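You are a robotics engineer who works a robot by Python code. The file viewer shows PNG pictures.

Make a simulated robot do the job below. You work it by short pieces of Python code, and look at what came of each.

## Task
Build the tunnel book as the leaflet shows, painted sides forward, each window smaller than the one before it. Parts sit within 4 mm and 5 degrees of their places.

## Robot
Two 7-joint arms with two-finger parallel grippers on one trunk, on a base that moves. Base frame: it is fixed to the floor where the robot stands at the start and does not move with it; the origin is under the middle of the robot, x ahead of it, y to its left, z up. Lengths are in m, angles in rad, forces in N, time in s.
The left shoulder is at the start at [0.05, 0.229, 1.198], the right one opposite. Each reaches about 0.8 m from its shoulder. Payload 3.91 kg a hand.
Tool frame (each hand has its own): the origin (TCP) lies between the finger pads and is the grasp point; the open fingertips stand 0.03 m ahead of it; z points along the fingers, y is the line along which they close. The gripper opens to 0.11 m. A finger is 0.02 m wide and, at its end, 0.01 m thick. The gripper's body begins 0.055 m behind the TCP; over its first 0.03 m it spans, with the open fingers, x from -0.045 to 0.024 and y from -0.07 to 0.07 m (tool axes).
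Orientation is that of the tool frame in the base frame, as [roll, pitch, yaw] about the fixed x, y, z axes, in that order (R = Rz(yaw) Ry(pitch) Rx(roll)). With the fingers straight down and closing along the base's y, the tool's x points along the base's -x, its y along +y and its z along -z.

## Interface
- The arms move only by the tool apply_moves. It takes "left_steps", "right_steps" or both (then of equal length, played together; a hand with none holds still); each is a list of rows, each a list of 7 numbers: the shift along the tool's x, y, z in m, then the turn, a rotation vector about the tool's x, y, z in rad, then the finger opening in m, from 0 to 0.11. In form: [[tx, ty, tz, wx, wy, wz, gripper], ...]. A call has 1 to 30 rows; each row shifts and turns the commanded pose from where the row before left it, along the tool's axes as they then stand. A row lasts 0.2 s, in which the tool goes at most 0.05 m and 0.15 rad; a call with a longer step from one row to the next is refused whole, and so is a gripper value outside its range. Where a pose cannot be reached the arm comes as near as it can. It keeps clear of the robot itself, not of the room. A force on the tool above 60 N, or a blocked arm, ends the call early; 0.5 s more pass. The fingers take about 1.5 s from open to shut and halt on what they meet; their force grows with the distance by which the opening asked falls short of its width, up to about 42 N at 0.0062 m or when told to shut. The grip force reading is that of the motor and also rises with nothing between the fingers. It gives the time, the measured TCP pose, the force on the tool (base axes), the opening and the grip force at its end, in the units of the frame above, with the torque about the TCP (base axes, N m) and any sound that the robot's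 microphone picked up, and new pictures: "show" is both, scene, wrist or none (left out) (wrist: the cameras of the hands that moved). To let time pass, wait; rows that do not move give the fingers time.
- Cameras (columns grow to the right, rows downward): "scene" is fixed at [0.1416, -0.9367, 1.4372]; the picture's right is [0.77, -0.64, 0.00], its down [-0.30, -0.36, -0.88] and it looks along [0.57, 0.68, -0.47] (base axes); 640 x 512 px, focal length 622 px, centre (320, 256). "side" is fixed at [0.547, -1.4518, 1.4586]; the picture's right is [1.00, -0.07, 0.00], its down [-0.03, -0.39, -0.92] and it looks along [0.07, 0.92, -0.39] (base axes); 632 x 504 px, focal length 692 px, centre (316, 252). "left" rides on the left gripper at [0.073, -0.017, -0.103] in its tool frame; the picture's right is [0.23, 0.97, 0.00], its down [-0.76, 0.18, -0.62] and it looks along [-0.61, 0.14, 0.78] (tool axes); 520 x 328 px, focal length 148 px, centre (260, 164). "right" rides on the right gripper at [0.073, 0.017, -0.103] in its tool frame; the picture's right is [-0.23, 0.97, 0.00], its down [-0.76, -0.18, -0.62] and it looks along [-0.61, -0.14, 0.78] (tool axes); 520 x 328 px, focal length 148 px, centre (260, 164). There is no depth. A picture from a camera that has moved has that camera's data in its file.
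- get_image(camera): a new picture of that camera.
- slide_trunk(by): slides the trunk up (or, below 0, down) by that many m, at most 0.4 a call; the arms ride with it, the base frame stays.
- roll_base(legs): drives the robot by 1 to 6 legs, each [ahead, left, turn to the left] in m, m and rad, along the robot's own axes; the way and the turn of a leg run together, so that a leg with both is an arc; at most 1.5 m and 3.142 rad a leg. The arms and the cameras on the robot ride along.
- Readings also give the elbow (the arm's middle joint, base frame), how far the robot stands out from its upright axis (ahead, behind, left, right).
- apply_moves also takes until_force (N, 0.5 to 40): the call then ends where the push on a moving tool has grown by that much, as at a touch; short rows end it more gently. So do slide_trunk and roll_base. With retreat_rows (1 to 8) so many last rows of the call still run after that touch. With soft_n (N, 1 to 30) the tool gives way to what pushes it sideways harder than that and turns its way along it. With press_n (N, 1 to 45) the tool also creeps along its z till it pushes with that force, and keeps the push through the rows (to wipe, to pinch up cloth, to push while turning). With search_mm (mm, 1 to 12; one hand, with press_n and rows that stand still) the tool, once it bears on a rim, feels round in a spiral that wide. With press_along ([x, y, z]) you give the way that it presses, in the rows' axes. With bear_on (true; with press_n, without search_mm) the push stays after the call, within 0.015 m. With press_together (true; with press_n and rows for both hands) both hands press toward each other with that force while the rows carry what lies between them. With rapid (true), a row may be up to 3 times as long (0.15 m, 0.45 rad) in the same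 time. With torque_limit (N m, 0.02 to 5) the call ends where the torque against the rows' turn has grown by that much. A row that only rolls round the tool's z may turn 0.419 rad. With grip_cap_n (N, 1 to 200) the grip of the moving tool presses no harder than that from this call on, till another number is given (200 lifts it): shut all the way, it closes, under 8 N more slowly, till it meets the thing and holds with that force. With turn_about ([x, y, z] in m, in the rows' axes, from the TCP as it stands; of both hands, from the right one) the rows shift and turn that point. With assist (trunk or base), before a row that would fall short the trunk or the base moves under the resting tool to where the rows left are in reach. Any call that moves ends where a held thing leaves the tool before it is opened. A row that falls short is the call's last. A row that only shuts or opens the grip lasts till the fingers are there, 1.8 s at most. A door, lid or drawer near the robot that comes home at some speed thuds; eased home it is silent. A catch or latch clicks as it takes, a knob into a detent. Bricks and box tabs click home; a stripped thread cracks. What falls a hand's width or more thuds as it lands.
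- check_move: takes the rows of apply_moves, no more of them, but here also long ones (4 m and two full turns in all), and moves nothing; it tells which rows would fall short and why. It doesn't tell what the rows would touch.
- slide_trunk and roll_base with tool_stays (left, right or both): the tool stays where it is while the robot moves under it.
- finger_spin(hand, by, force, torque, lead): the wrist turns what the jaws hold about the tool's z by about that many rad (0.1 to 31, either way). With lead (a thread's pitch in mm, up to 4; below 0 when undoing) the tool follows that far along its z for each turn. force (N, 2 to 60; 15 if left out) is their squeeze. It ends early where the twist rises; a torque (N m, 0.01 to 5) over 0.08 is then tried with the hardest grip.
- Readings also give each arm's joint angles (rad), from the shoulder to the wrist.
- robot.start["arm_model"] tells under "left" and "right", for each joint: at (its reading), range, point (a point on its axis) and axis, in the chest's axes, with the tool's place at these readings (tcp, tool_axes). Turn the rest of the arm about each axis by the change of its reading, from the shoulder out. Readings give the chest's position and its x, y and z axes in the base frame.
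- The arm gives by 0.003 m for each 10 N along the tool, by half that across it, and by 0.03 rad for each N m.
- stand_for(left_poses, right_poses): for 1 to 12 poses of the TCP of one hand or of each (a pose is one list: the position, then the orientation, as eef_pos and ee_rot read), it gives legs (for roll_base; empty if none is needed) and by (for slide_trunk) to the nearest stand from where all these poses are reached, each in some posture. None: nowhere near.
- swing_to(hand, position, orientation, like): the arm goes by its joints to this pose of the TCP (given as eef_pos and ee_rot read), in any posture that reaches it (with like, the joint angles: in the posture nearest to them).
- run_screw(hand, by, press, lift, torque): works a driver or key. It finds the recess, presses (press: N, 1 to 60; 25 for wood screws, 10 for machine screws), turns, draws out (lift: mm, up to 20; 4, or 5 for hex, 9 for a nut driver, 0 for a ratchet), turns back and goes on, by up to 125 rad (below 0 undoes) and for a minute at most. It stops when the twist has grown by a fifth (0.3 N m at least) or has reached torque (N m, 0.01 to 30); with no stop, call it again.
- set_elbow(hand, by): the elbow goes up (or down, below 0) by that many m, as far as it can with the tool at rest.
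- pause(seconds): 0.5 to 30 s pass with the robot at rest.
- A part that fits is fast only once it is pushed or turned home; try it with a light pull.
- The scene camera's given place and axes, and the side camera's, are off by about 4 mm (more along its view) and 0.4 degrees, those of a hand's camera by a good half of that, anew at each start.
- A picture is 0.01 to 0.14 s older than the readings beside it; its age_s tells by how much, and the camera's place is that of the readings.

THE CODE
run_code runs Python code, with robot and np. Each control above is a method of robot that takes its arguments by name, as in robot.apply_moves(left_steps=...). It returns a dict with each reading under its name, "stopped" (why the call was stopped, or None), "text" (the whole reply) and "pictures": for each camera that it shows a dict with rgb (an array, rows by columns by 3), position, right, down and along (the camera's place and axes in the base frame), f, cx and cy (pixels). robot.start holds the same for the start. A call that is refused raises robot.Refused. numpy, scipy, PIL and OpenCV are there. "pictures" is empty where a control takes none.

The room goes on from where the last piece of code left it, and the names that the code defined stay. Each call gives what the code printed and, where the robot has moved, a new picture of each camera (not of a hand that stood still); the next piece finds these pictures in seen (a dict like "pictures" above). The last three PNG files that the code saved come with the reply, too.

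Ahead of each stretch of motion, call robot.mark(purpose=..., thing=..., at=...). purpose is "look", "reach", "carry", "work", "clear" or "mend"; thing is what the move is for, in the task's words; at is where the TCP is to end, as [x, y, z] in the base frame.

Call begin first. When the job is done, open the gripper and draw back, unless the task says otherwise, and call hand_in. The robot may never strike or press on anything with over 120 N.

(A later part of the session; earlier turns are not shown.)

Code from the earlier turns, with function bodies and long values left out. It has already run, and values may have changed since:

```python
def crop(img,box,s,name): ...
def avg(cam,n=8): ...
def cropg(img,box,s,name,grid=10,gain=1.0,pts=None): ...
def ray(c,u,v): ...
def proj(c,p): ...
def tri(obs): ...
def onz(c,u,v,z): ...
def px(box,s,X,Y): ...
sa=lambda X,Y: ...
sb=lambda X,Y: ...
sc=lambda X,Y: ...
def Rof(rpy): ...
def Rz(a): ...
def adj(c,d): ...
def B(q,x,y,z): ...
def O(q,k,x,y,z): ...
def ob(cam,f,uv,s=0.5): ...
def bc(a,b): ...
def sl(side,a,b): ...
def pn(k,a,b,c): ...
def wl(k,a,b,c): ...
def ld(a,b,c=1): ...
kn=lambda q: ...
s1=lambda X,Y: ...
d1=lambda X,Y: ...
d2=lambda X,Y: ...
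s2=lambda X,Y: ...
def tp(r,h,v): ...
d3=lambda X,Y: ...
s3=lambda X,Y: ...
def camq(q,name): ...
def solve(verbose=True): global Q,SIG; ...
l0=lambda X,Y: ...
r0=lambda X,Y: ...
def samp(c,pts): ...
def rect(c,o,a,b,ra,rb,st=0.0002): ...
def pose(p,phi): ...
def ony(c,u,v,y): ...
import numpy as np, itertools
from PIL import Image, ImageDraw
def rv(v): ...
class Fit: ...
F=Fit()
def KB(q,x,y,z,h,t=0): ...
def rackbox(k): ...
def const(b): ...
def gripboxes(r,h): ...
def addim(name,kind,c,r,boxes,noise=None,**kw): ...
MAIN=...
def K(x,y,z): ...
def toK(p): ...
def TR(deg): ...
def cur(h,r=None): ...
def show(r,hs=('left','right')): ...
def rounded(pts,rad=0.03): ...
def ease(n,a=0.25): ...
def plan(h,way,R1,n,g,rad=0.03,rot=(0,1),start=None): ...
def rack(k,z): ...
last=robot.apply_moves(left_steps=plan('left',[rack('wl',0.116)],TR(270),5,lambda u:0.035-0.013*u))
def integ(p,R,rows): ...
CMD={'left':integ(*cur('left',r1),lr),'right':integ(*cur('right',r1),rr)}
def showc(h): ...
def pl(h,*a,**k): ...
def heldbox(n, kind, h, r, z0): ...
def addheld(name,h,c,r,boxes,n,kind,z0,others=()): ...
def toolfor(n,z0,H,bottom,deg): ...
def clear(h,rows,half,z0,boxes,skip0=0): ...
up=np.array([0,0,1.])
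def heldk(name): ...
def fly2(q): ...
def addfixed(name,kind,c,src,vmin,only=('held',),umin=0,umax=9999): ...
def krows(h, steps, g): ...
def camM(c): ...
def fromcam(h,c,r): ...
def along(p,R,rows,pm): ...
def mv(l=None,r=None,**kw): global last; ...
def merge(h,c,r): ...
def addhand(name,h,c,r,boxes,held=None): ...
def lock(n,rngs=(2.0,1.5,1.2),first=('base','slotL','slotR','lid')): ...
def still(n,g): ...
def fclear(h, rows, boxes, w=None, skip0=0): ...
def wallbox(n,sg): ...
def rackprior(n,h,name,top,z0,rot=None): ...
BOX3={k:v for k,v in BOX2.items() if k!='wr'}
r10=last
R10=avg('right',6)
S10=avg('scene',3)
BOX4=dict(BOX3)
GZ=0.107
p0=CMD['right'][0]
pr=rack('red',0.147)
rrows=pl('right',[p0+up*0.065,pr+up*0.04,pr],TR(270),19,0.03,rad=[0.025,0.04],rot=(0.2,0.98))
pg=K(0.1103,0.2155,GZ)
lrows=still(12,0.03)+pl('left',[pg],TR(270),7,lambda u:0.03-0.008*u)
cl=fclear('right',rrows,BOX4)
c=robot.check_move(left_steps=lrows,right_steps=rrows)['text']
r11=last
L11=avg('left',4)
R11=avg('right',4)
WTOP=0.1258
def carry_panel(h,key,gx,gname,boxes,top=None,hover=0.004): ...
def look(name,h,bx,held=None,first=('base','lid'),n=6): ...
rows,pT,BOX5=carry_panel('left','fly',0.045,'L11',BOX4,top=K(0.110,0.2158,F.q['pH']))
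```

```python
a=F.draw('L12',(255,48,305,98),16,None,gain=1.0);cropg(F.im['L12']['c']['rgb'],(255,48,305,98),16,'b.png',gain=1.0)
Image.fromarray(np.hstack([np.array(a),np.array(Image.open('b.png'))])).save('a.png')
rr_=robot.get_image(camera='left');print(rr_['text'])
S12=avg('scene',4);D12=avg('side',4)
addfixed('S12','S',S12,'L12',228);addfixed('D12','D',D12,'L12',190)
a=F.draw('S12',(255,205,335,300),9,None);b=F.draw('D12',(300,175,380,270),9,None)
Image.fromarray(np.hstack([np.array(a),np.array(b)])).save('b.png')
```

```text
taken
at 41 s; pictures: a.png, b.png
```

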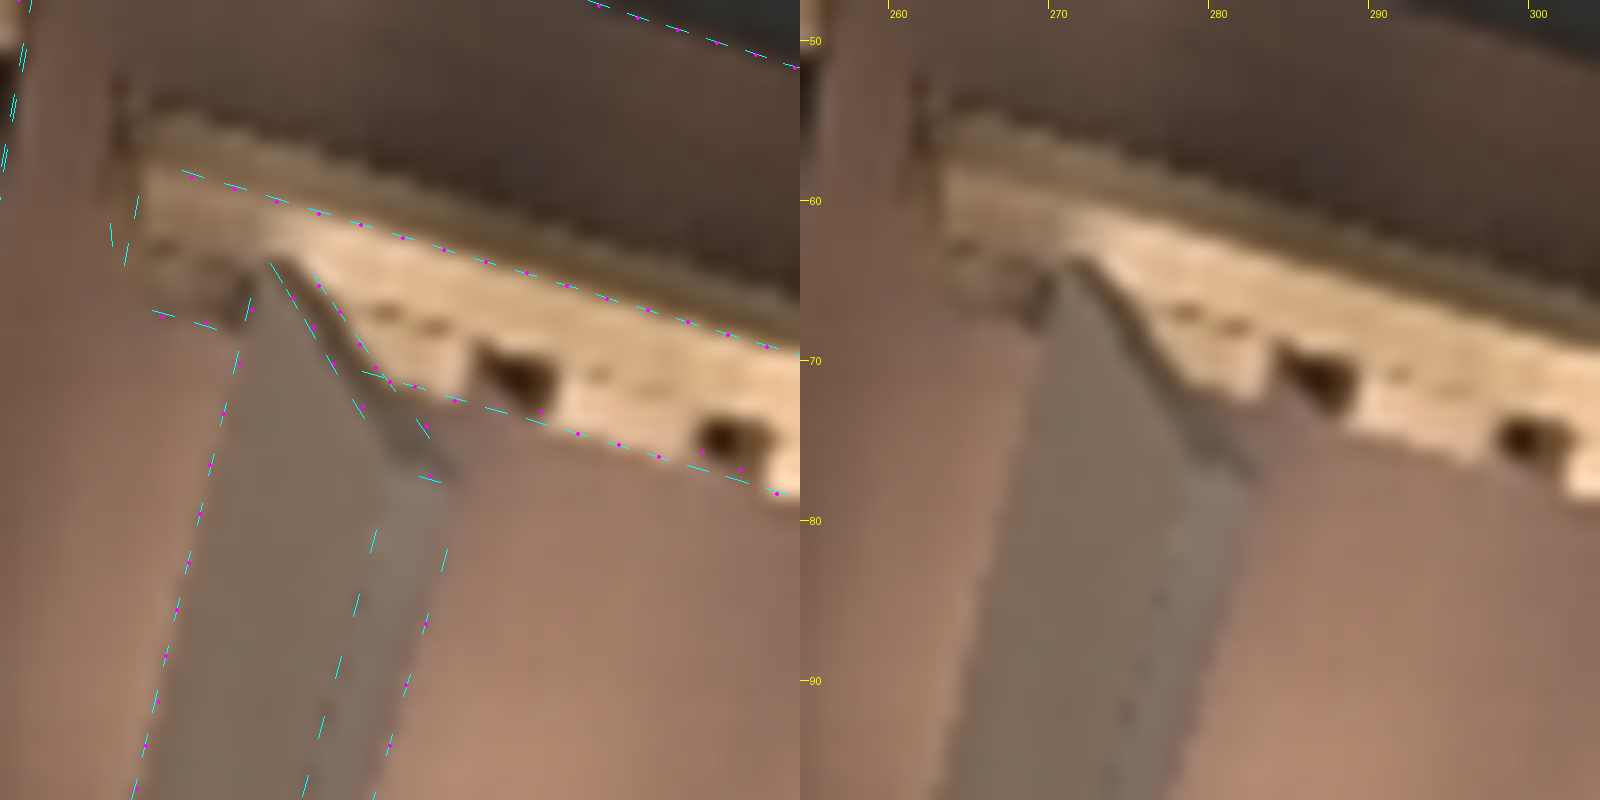

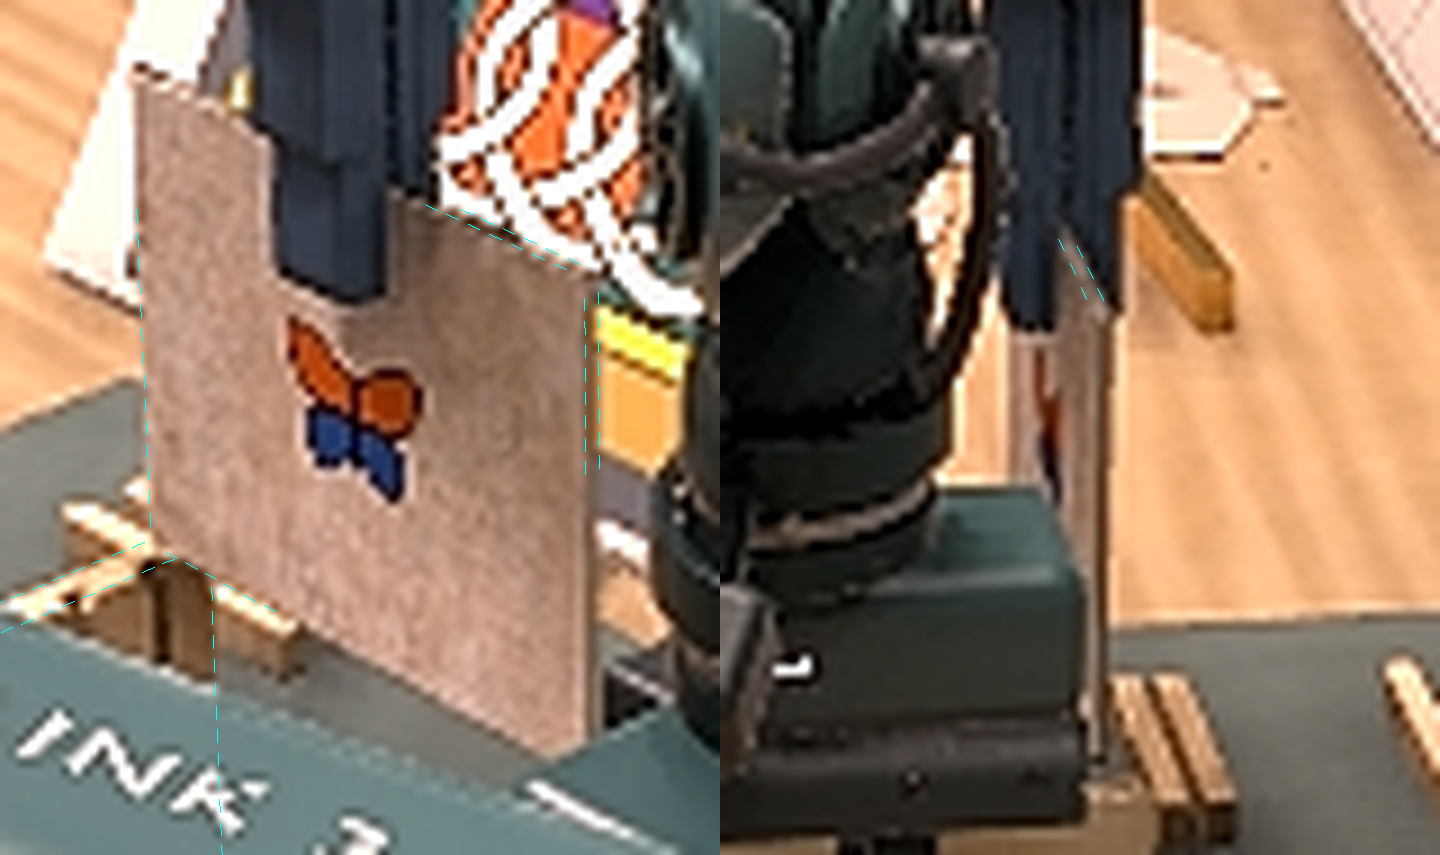

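```python
del F.im['S12'],F.im['D12']
mv(l=krows('left',[(-0.7,1.4,-1.2),(-0.6,1.3,-1.2),(0,0,-0.8)],0.0))
look('L13','left',BOX5,('hfly','p',0.010))
a=F.draw('L13',(255,48,305,98),16,None,gain=1.0);cropg(F.im['L13']['c']['rgb'],(255,48,305,98),16,'b.png',gain=1.0)
Image.fromarray(np.hstack([np.array(a),np.array(Image.open('b.png'))])).save('a.png')
```

```text
left kit [ 43.8   1.5 236.4] yaw 270.37 zlean(mrad) [0.6 2. ] Fk [0.4 0.2 0.2] M [-0.03, -0.02, 0.0] w 0.0019 gf 41.8 j [1.71, 0.159, -1.623, 1.545, -1.433, 1.545, -0.14]
stopped: None t 42.1
  | left joints allow a turn about the tool's z of: [2.793, -3.142]
  cmd left [ 43.6   2.1 234.6] yaw 269.99 [0.  2.2]
L13 noise [ 0.2 -0.   0.6 -0.5 -0.1 -0.1] (289, 0.21659338907625228)
hfly0 0.4±0.2; hfly1 -0.0±0.2; hfly2 1.0±0.5; hfly3 -0.5±1.5; hfly4 2.5±1.9; hfly5 0.5±2.7
bottom centre [ 44.37   0.59 128.11] up lean [-1.1  1.3] long axis [    6.8 -1000.      1.3]
WL_x 0.0±0.1; WL_y -0.2±0.2; WL_z 10.7±0.3; WL_t -0.2±1.1; WL_l 1.5±3.1; WR_x -0.1±0.3; WR_y -0.1±0.4; WR_z 10.2±0.4; WR_t 1.4±1.6; WR_l -2.4±3.3
at 42 s; pictures: scene, left, side, b.png, a.png
```

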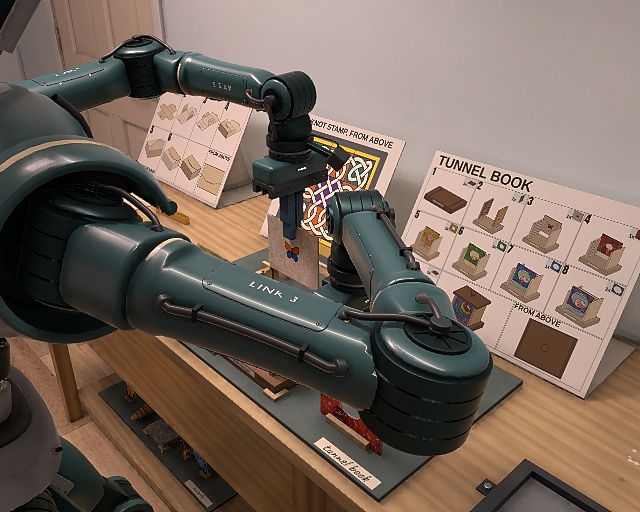

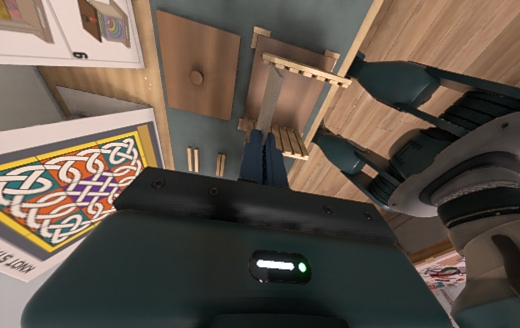

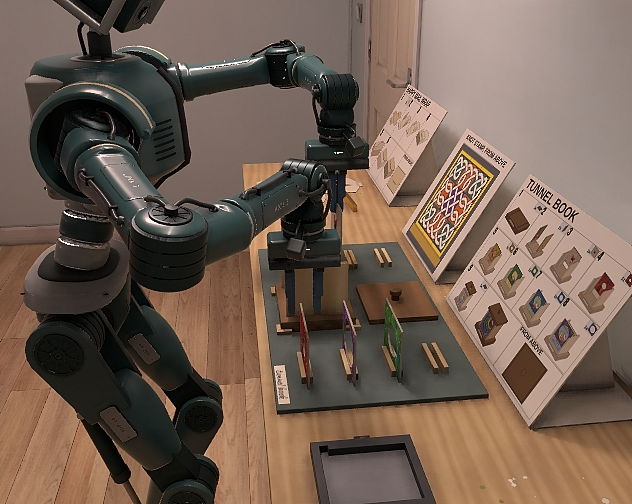

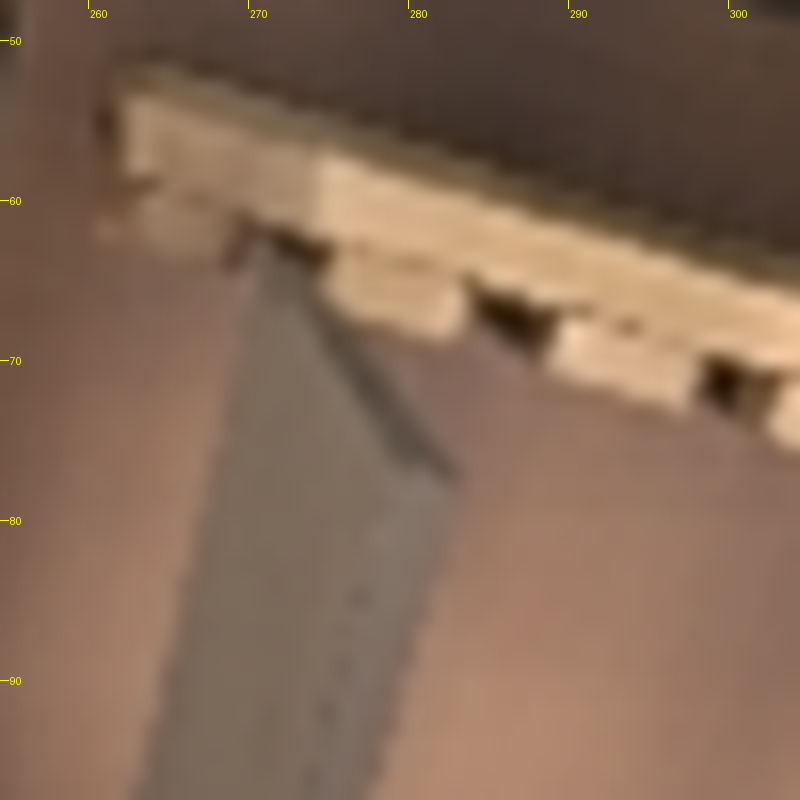

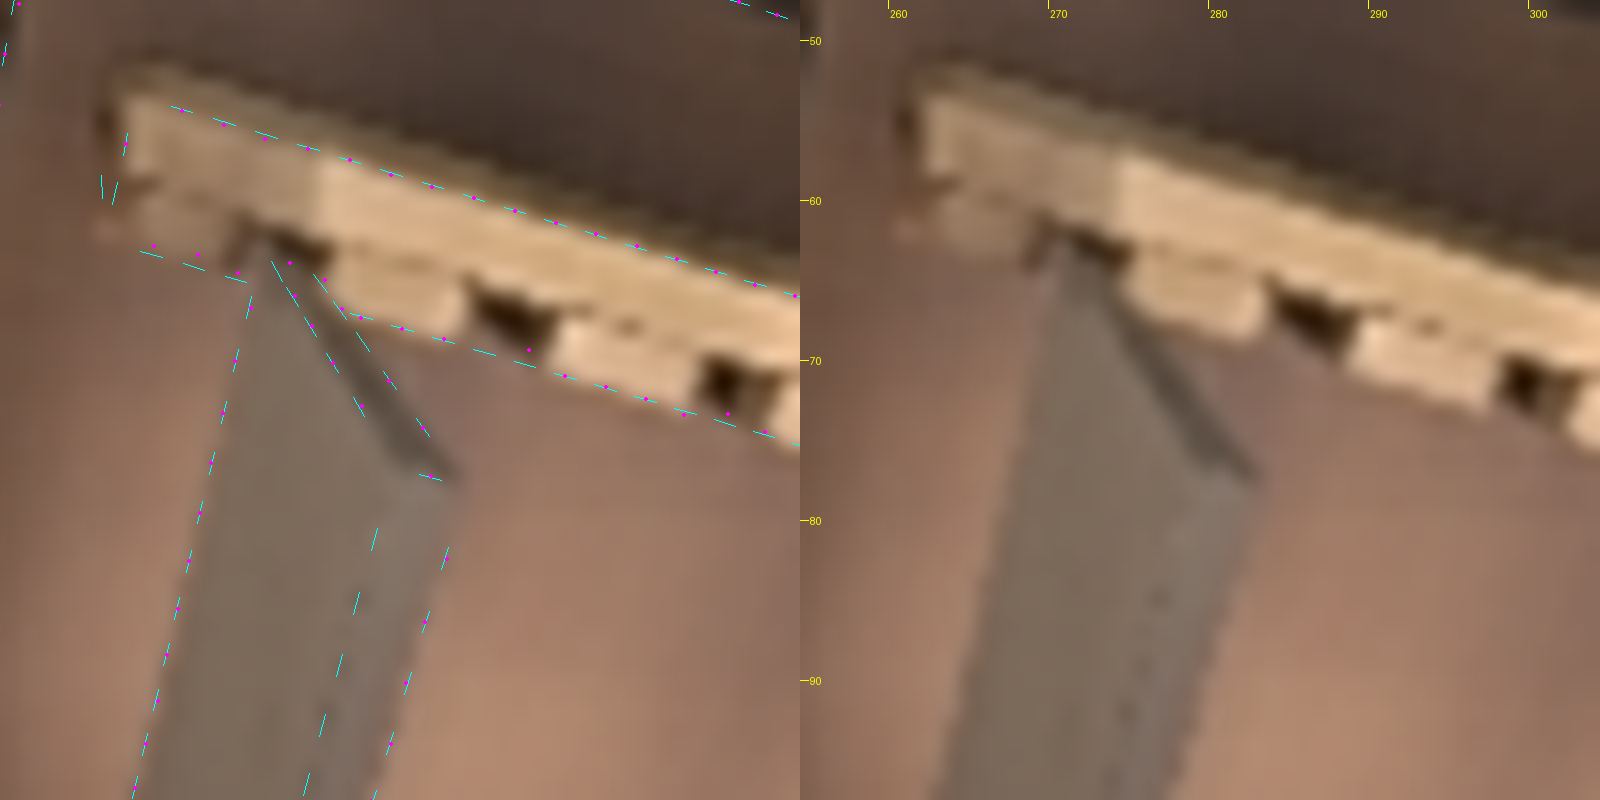

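```python
robot.mark(purpose='carry',thing='butterfly panel',at=[float(x) for x in K(0.045,0,0.130)])
mv(l=krows('left',[(0.5,-0.65,-0.8,0,0,-4),(0,0,-1),(0,0,-1.2),(0,0,-1.5),(0,0,-2.5)]+[(0,0,-4.8)]*20+[(0,0,-2.5)]*3,0.0),until_force=4)
look('L14','left',BOX5,('hfly','p',0.010),n=4)
F.draw('L14',(160,0,440,200),5,'a.png',gain=1.1)
```

```text
left kit [ 45.5   0.3 129.9] yaw 270.38 zlean(mrad) [0.6 2. ] Fk [0.3 0.6 0.2] M [0.0, 0.0, -0.01] w 0.0019 gf 41.6 j [1.546, 0.136, -1.766, 1.518, -1.587, 1.372, -0.134]
stopped: stopped in row 28 (left hand): the force on the tool changed by as much as was asked; the commanded pose now lies on the row's line, as far along as the tool got t 48.3
  | left joints allow a turn about the tool's z of: [2.793, -3.142]
  | stopped in row 28 (left hand): the force on the tool changed by as much as was asked; the commanded pose now lies on the row's line, as far along as the tool got
  cmd left [ 44.1   1.4 129.9] yaw 269.76 [0.  2.2]
L14 noise [-0.4 -0.2  0.1 -0.   1.2 -0.3] (392, 0.22774630052325445)
hfly0 0.4±0.2; hfly1 0.0±0.2; hfly2 1.0±0.5; hfly3 -0.2±1.4; hfly4 2.5±1.9; hfly5 0.4±2.5
bottom centre [44.98 -0.44 21.74] up lean [-0.1  1.3] long axis [    5.5 -1000.      1.3]
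WL_x 0.0±0.1; WL_y -0.2±0.2; WL_z 10.7±0.3; WL_t 0.0±1.1; WL_l 1.1±3.0; WR_x 0.2±0.2; WR_y -0.3±0.2; WR_z 10.2±0.3; WR_t 1.2±1.0; WR_l -0.2±1.8
at 48 s; pictures: scene, left, side, a.png
```

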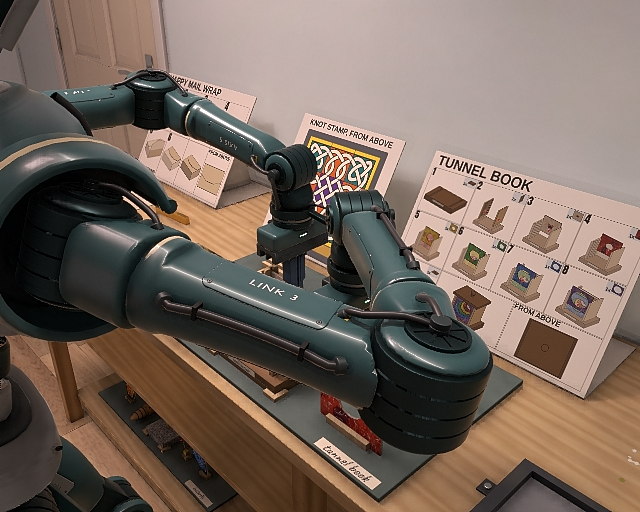

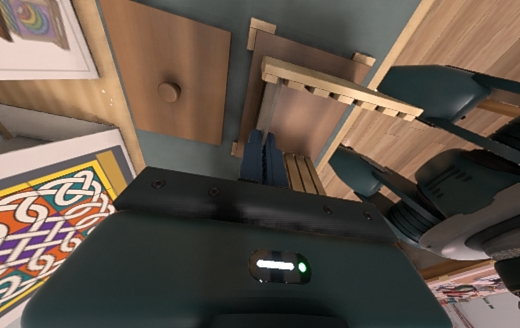

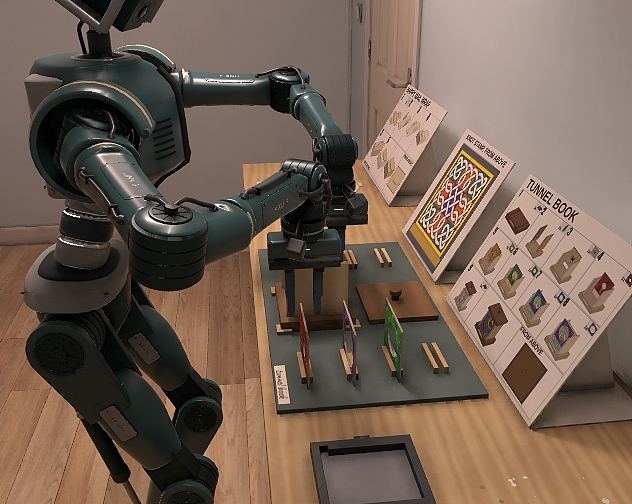

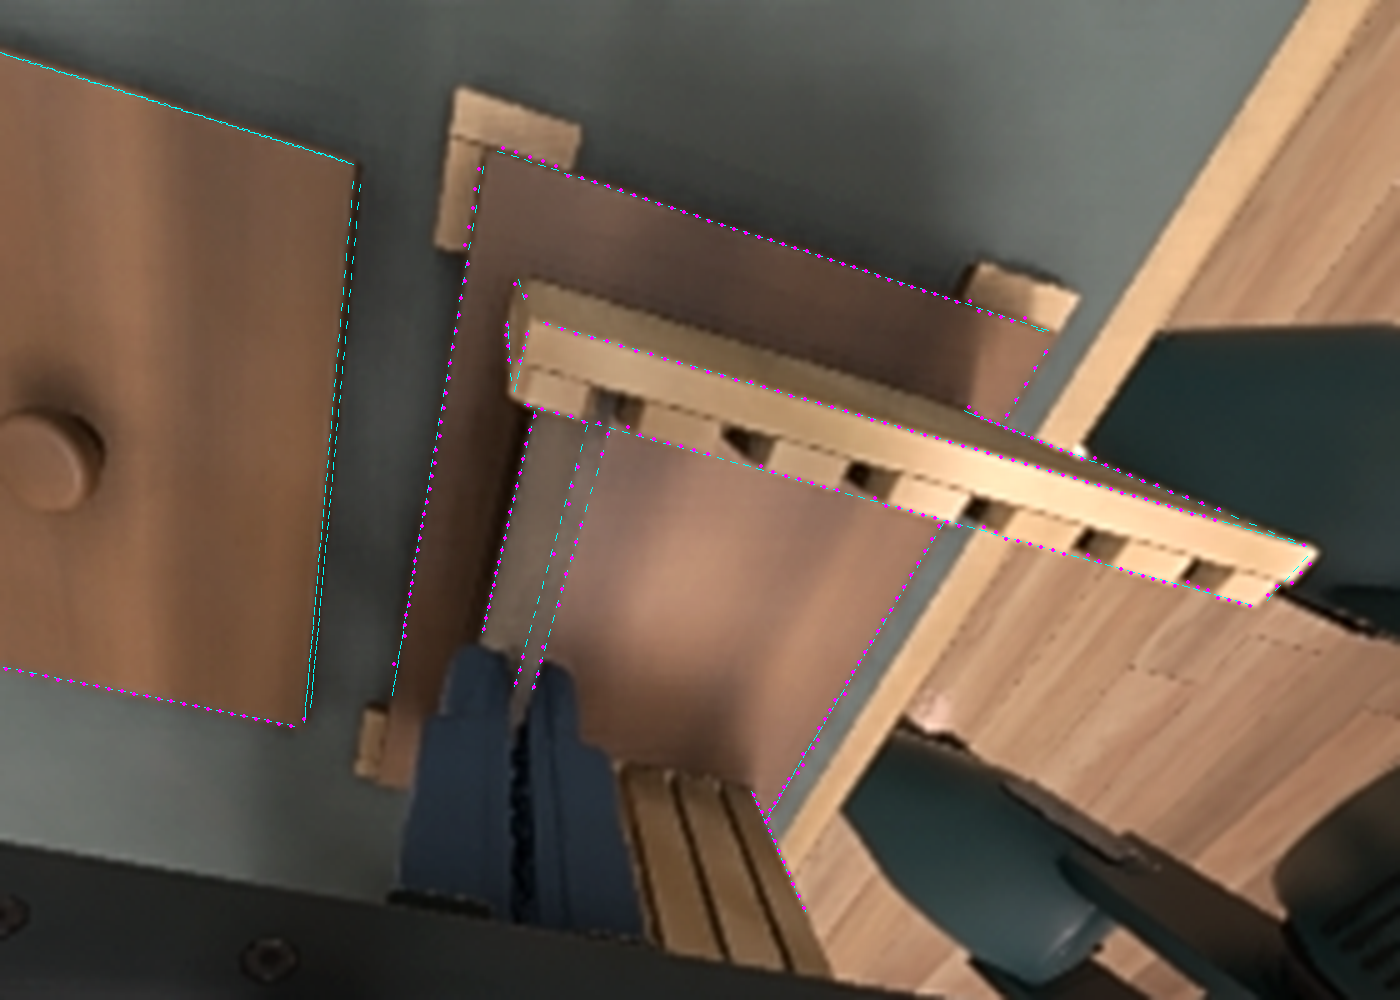

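```python
def placed(n,gx):
    F.par(n+'_x',gx,0.0005);F.par(n+'_y',0,0.0005);F.par(n+'_z',0.0219,0.0005);F.par(n+'_l',0,0.008);F.par(n+'_t',0,0.005)
    def f(q):
        h=np.array([q['pT']/2,q['pW']/2,q['pH']/2]);c,R,_=KB(q,q[n+'_x'],q[n+'_y'],q[n+'_z'],h,q[n+'_t'])
        R=R@rv([0,q[n+'_l'],0]);return c+R[:,2]*h[2],R,h
    return f
def retreat(h,key,n=16):
    p0=CMD[h][0];pg=rack(key,0.1075)
    rows=pl(h,[p0+up*0.06,pg+up*0.08,pg],TR(270),n,lambda u:0.007 if u<0.16 else 0.022,rad=[0.025,0.04],rot=(0.15,0.8))
    return rows,pg
BOX6=dict(BOX5);BOX6['Pfly']=placed('Pfly',0.045)
lrows,pg=retreat('left','yellow')
rrows=still(9,0.03)+pl('right',[rack('red',0.108)],TR(270),7,lambda u:0.03-0.008*u)
cl=fclear('left',lrows,BOX6);print(cl,fclear('right',rrows,BOX6))
c=robot.check_move(left_steps=lrows,right_steps=rrows)['text'];print(c)
assert 'every row' in c and min(v[0] for k,v in cl.items() if k!='Pfly')>0.008
robot.mark(purpose='clear',thing='butterfly panel',at=[float(x) for x in CMD['left'][0]+up*0.06])
mv(l=still(1,0.007))
robot.mark(purpose='reach',thing='red panel and yellow panel',at=[float(x) for x in rack('red',0.108)])
mv(l=lrows,r=rrows)
look('L15','left',BOX6,first=('base','lid','blue','yellow'),n=4);look('R15','right',BOX6,first=('base','lid','green','purple'),n=4)
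F.draw('L15',(180,0,460,200),4,'a.png');F.draw('R15',(60,0,340,200),4,'b.png')
```

```text
{'yellow': (0.0094, 13), 'WL': (0.0329, 6), 'Pfly': (0.001, 1)} {'red': (0.0094, 15)}
every row is in reach
left kit [ 45.6   0.3 129.8] yaw 270.38 zlean(mrad) [0.6 2. ] Fk [-0.2 -0.2 -0.1] M [0.0, -0.01, 0.02] w 0.0074 gf 0.1 j [1.546, 0.136, -1.766, 1.518, -1.587, 1.374, -0.134]
stopped: None t 48.9
  | left_mean force: [-0.2, -0.45, 0.04]
  | right_mean force: [-0.05, -0.16, 0.34]
  | left joints allow a turn about the tool's z of: [2.793, -3.142]
  cmd left [ 44.1   1.4 129.9] yaw 269.76 [0.  2.2]
left kit [ 35.4 213.3 108.1] yaw 270.32 zlean(mrad) [0.6 2. ] Fk [-0.3 -0.4  0.6] M [0.0, 0.02, 0.02] w 0.0224 gf 0.1 j [1.511, 0.796, -1.813, 1.934, -1.716, 1.321, -0.361]
right kit [ -40.4 -216.6  108.6] yaw 269.92 zlean(mrad) [-4.6  6. ] Fk [-0.5  0.8 -0.8] M [0.0, -0.01, 0.04] w 0.0224 gf 0.0 j [1.112, 1.124, -1.386, 2.157, 1.285, -1.485, -0.588]
stopped: None t 52.5
  | left joints allow a turn about the tool's z of: [2.618, -3.316]
  | right joints allow a turn about the tool's z of: [3.665, -2.443]
  cmd left [ 35.3 214.9 107.5] yaw 270.00 [-0.  0.]
  cmd right [ -39.8 -214.8  108. ] yaw 270.00 [-0. -0.]
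L15 noise [-0.1  0.8 -0.2  0.1 -0.4 -0. ] (137, 0.09365922447044644)
WL_x 0.0±0.1; WL_y -0.2±0.2; WL_z 10.7±0.3; WL_t -0.0±1.1; WL_l 1.3±2.9; WR_x 0.2±0.2; WR_y -0.3±0.2; WR_z 10.1±0.3; WR_t 1.2±1.0; WR_l -0.0±1.8
R15 noise [ 0.5  0.2  0.2 -0.2  0.3 -0.2] (207, 0.13698153142705488)
WL_x 0.0±0.1; WL_y -0.2±0.2; WL_z 10.7±0.3; WL_t -0.1±1.1; WL_l 1.2±2.9; WR_x 0.2±0.2; WR_y -0.3±0.2; WR_z 10.1±0.3; WR_t 1.2±1.0; WR_l 0.1±1.8
at 53 s; pictures: scene, right, left, side, a.png, b.png
```

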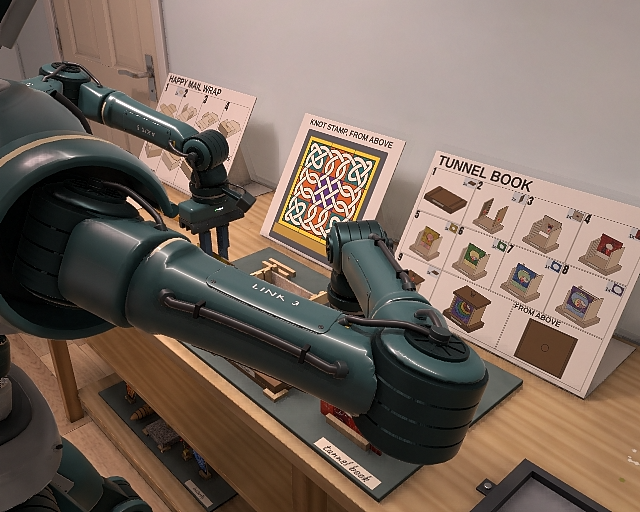

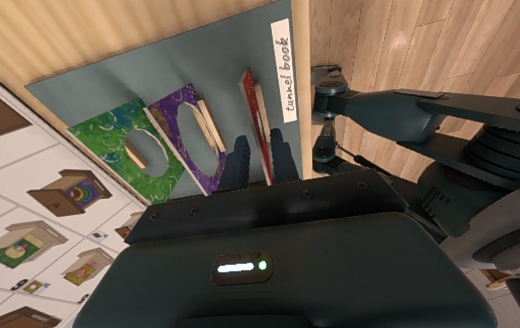

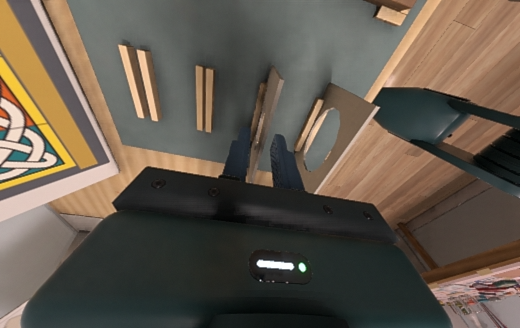

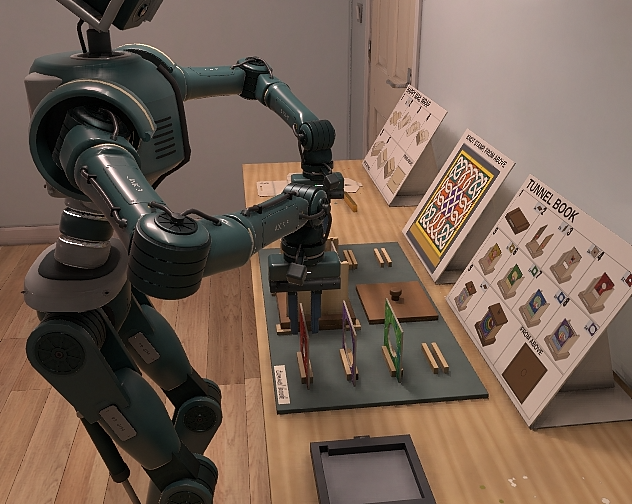

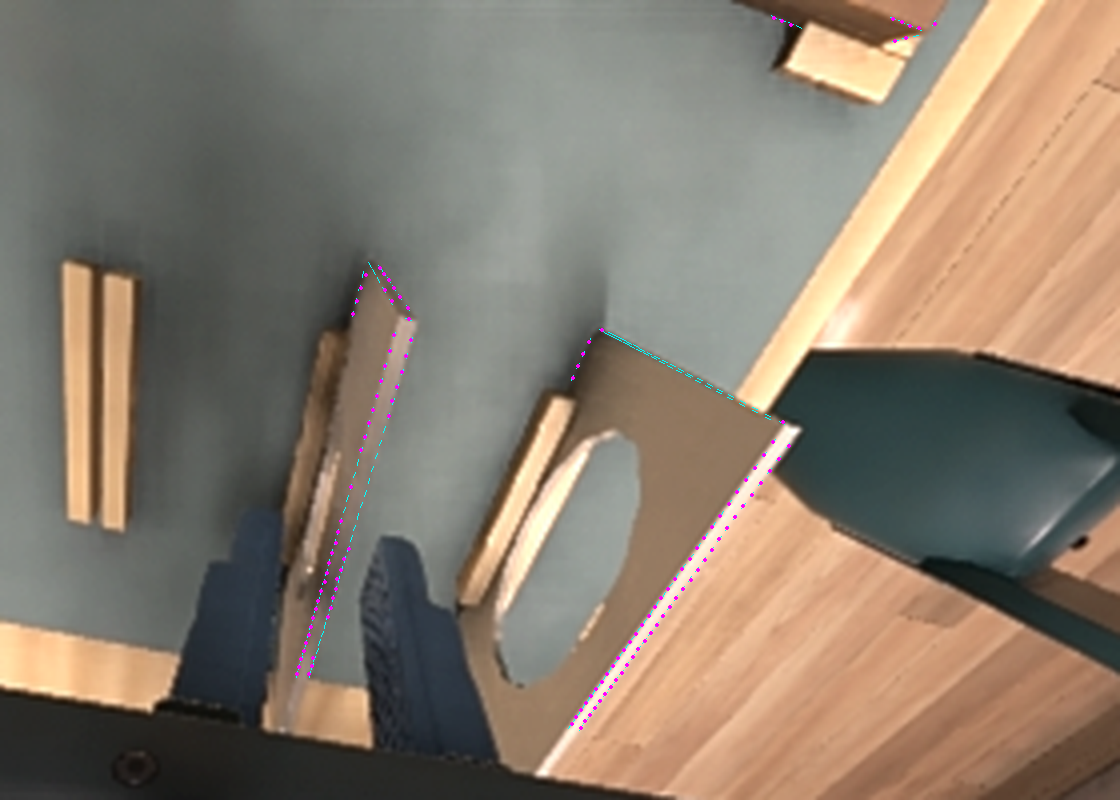

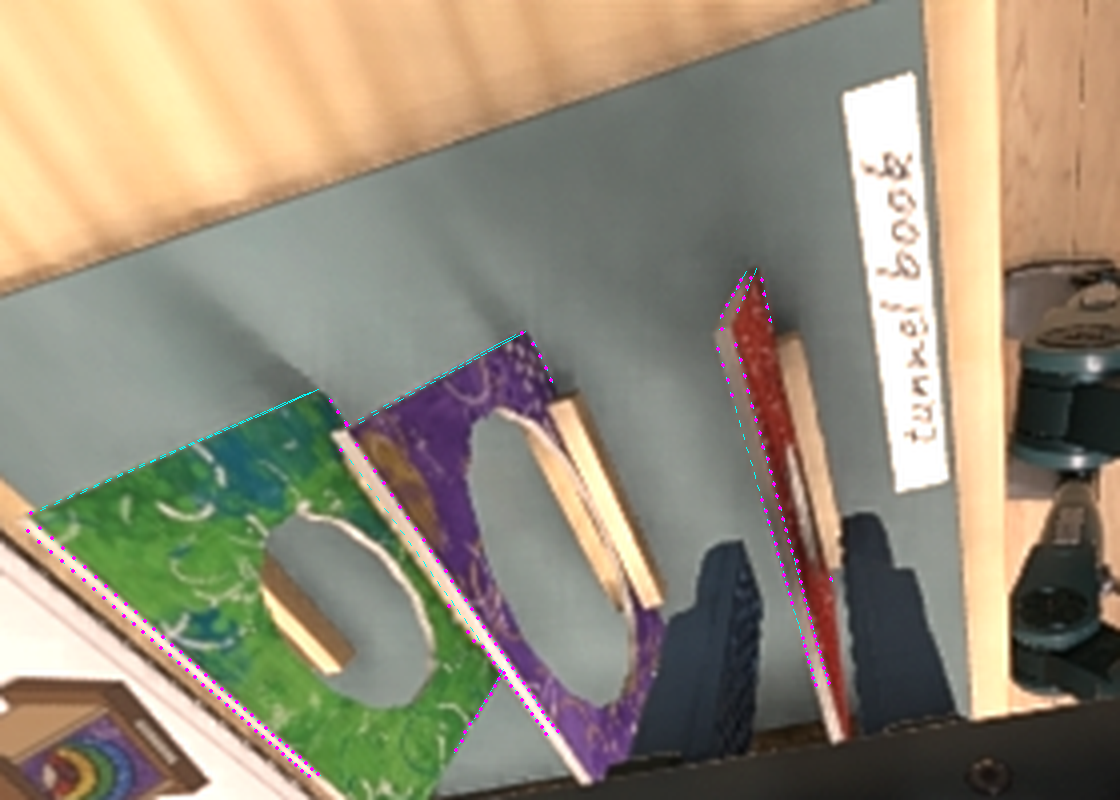

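```python
cS0=F.cam(F.q,'S0');Rk=Rz(F.q['th'])
ims=[rect(cS0,rack(k,0)-Rk[:,0]*0.0015,-Rk[:,1],-Rk[:,2],(-0.065,0.065),(-0.103,0.005),0.0005) for k in('fly','red','yellow','green','blue','purple')]
Image.fromarray(np.clip(np.hstack(ims)*1.3,0,255).astype(np.uint8)).save('c.png')
def zoom(name,box):
    a=F.draw(name,box,14,None,gain=1.0);b=Image.fromarray(F.im[name]['c']['rgb']).crop(box).resize(a.size,Image.LANCZOS)
    Image.fromarray(np.hstack([np.array(a),np.array(b)])).save('b.png')
rows,pT,BOX7=carry_panel('right','red',0.027,'R15',BOX6)
robot.mark(purpose='reach',thing='red panel',at=[float(x) for x in CMD['right'][0]])
mv(r=still(1,0.0))
assert 0.0005<last['right_grip_width']<0.005
robot.mark(purpose='carry',thing='red panel',at=[float(x) for x in pT])
mv(r=rows)
look('R16','right',BOX7,('hred','p',0.010))
F.draw('R16',(120,0,400,200),5,'a.png',gain=1.1);zoom('R16',(220,45,275,100))
```

```text
prior [-1.3166  0.136   1.4599] [ 3.5125  4.9111 -1.1982]
{'WL': (np.float64(0.0339), 13), 'WR': (np.float64(0.0331), 13)}
every row is in reach
right kit [ -40.3 -216.5  108.6] yaw 269.92 zlean(mrad) [-4.6  6. ] Fk [-0.2 -0.6 -0.6] M [0.02, -0.02, -0.02] w 0.0015 gf 42.2 j [1.112, 1.124, -1.386, 2.157, 1.285, -1.485, -0.588]
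stopped: None t 53.3
  | left_mean force: [-0.41, 0.03, -0.29]
  | right_mean force: [0.28, -0.09, -0.1]
  | right joints allow a turn about the tool's z of: [3.665, -2.443]
  cmd right [ -39.8 -214.7  108. ] yaw 270.00 [-0. -0.]
right kit [ 27.2  -3.4 240.2] yaw 269.92 zlean(mrad) [-3.6  6. ] Fk [-0.4  1.1 -0.3] M [-0.02, -0.01, 0.02] w 0.0015 gf 42.1 j [1.569, 0.391, -1.443, 1.784, 1.599, -1.691, -0.22]
stopped: None t 57.2
  | right joints allow a turn about the tool's z of: [3.142, -2.793]
  cmd right [ 27.   -1.3 238.3] yaw 270.00 [-0.   4.9]
R16 noise [-0.3 -0.5  0.2 -0.3  0.2  0.3] (284, 0.25415573058169727)
hred0 -1.5±0.4; hred1 -0.0±0.2; hred2 1.5±0.5; hred3 2.2±2.1; hred4 4.8±2.0; hred5 0.1±3.5
bottom centre [ 27.01  -2.59 131.37] up lean [0.3 0.6] long axis [    0.  -1000.      0.6]
WL_x -0.0±0.1; WL_y -0.3±0.2; WL_z 10.8±0.3; WL_t -0.0±1.1; WL_l 0.7±2.8; WR_x 0.2±0.2; WR_y -0.3±0.2; WR_z 10.1±0.3; WR_t 1.1±0.9; WR_l 0.3±1.6
at 57 s; pictures: scene, right, side, c.png, a.png, b.png
```

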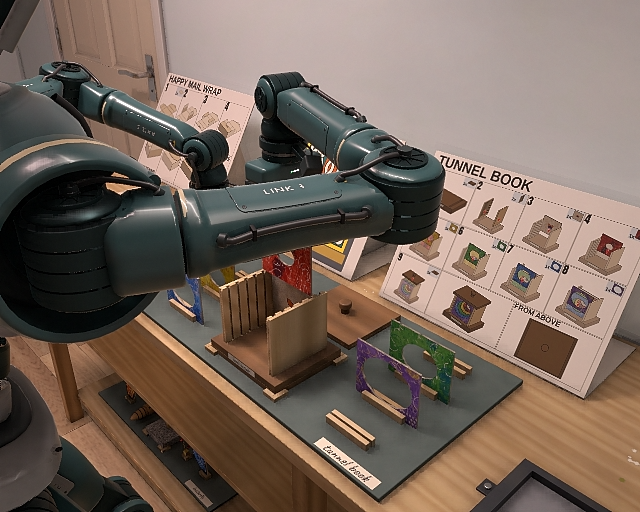

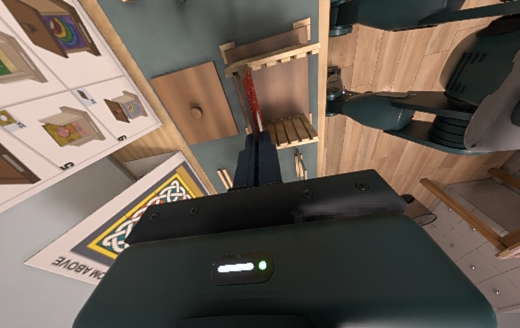

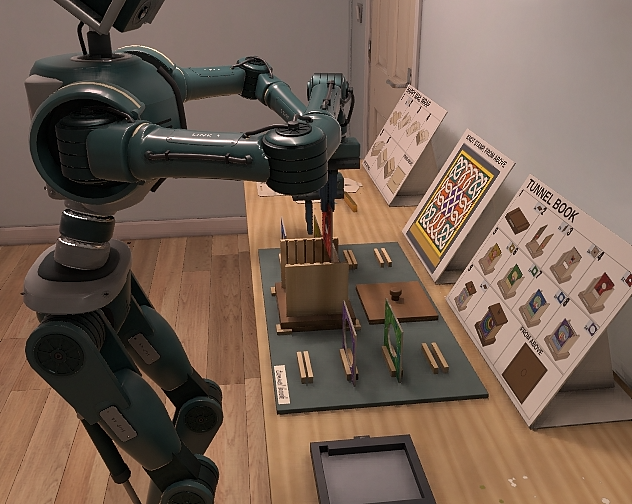

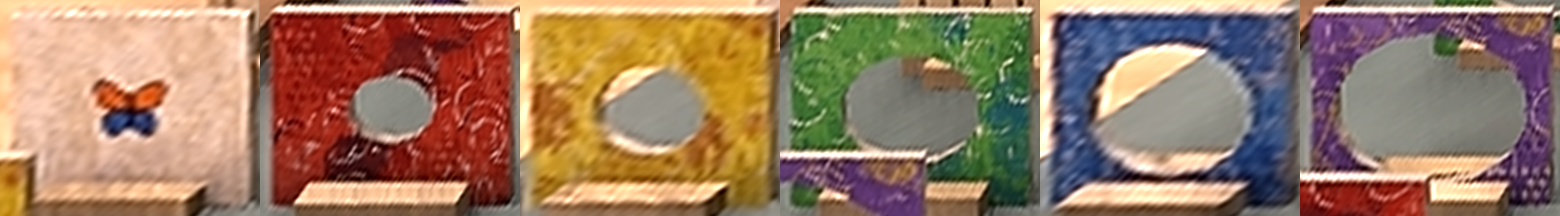

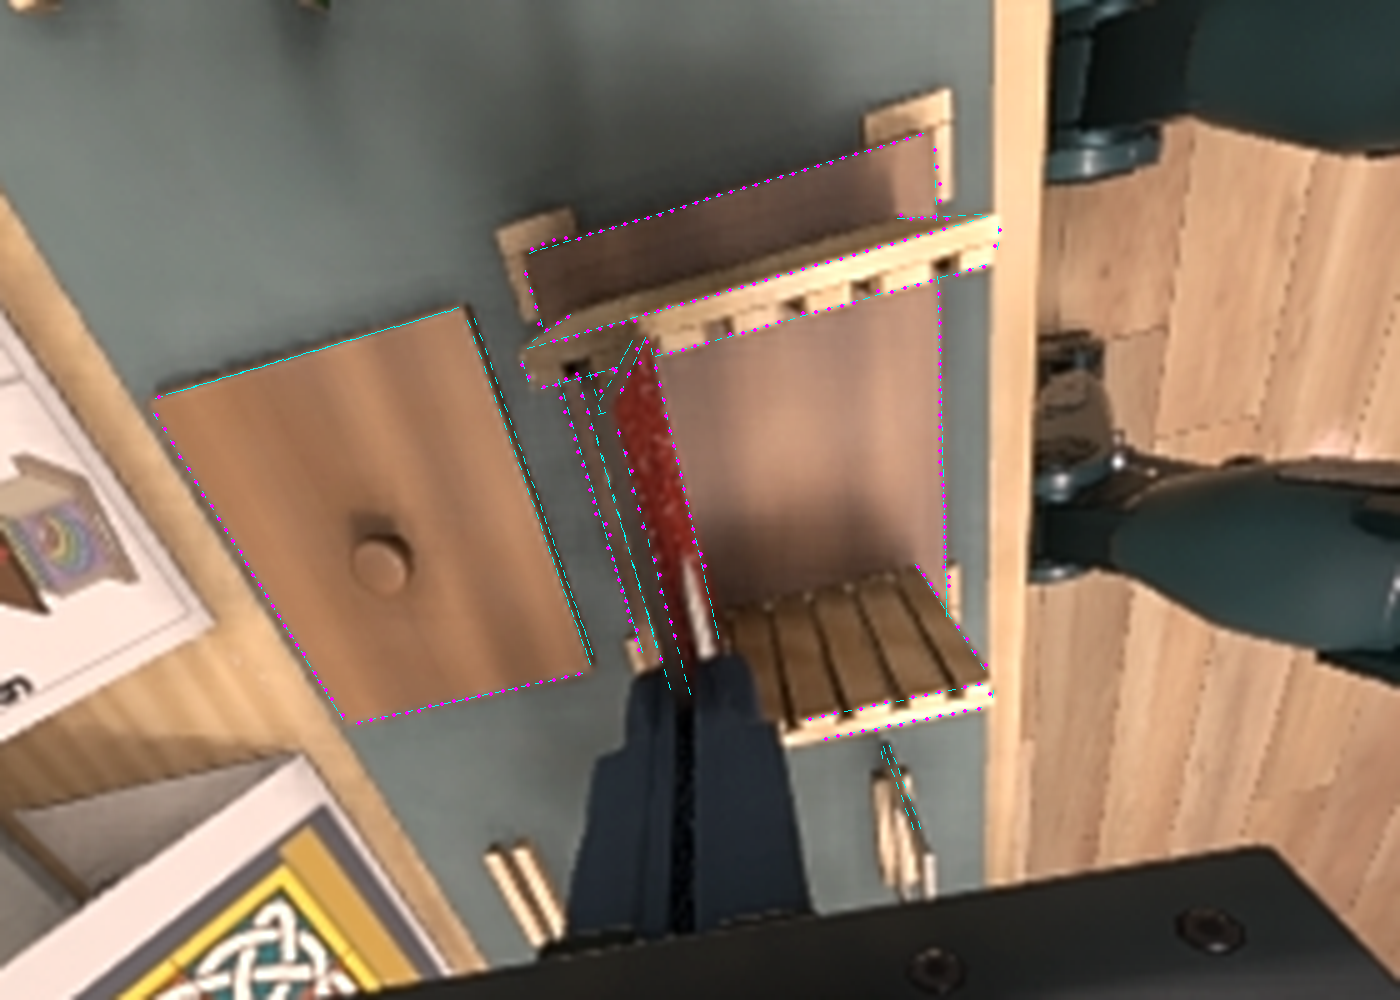

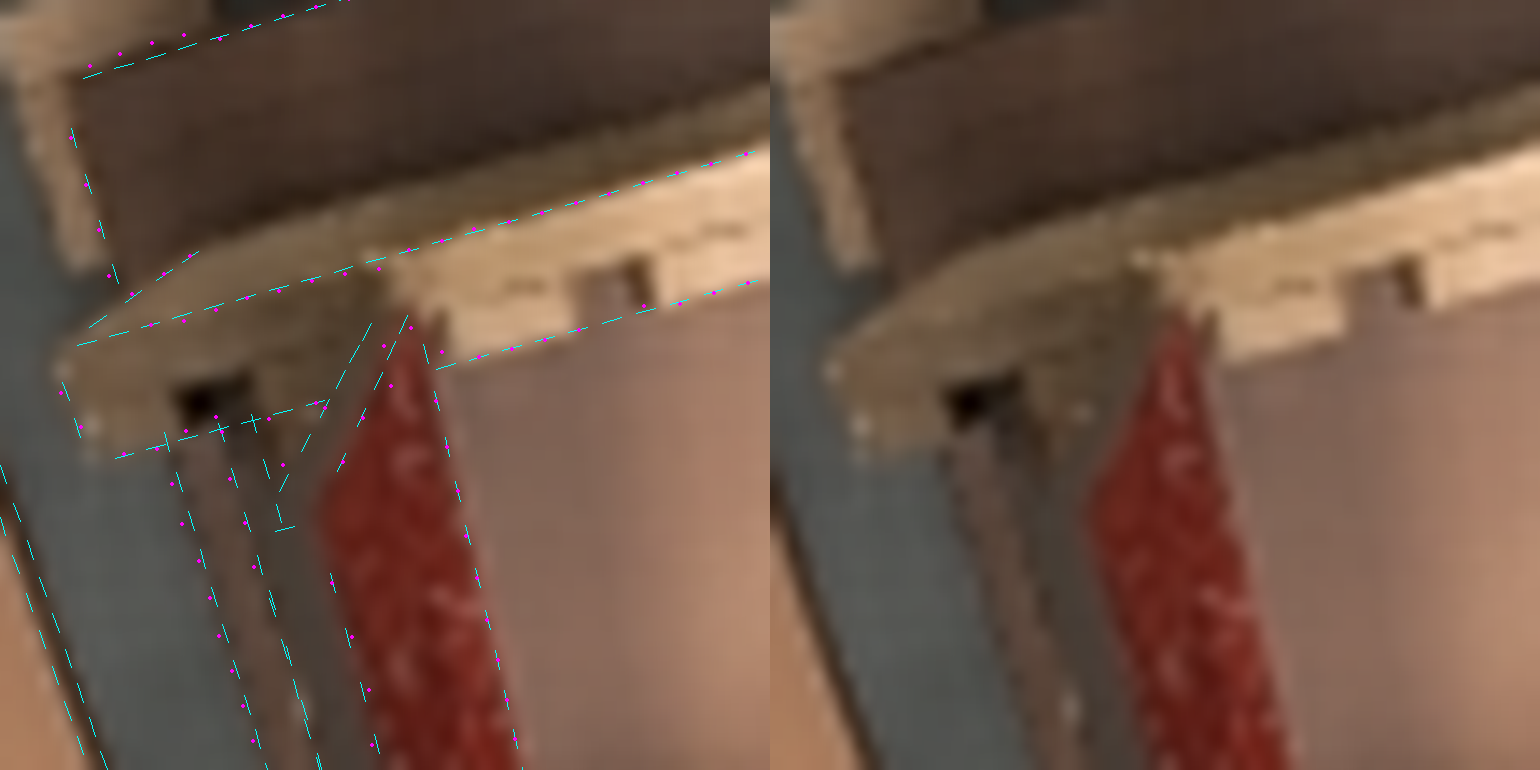

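```python
def fixedcheck(tag,src,vS,only=('held',)):
    c=avg('scene',3);addfixed(tag,'S',c,src,vS,only=only)
    for rng in(1.3,1.0): F.measure(tag,rng);F.solve(2)
    heldk(src)
mv(r=krows('right',[(0,1.2,-1.2),(0,1.1,-1.2),(0,0,-0.9)],0.0))
look('R17','right',BOX7,('hred','p',0.010))
fixedcheck('S17','R17',256)
zoom('R17',(220,45,275,100));F.draw('S17',(215,245,345,380),8,'a.png')
```

```text
right kit [ 27.1  -1.  236.1] yaw 269.93 zlean(mrad) [-4.6  6. ] Fk [-0.9  0.3 -0.3] M [0.01, -0.03, 0.03] w 0.0015 gf 41.9 j [1.564, 0.382, -1.447, 1.778, 1.593, -1.688, -0.216]
stopped: None t 58.0
  | right joints allow a turn about the tool's z of: [3.142, -2.793]
  cmd right [ 27.    0.9 235.1] yaw 270.01 [-0.   4.9]
R17 noise [-0.3 -0.5  0.6 -0.4  0.1  0.4] (293, 0.22631141074156713)
hred0 -1.4±0.4; hred1 0.0±0.2; hred2 1.5±0.5; hred3 2.5±1.6; hred4 4.8±2.0; hred5 0.2±3.2
bottom centre [ 27.01   0.32 128.27] up lean [1.5 0.4] long axis [   -0.6 -1000.      0.4]
WL_x -0.1±0.1; WL_y -0.3±0.2; WL_z 10.9±0.3; WL_t 0.1±1.1; WL_l -0.1±2.7; WR_x 0.1±0.2; WR_y -0.3±0.2; WR_z 10.1±0.3; WR_t 1.0±0.9; WR_l 0.5±1.5
bottom centre [ 27.02   0.29 128.33] up lean [1.5 0.6] long axis [   -0.5 -1000.      0.6]
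at 58 s; pictures: scene, right, side, b.png, a.png
```

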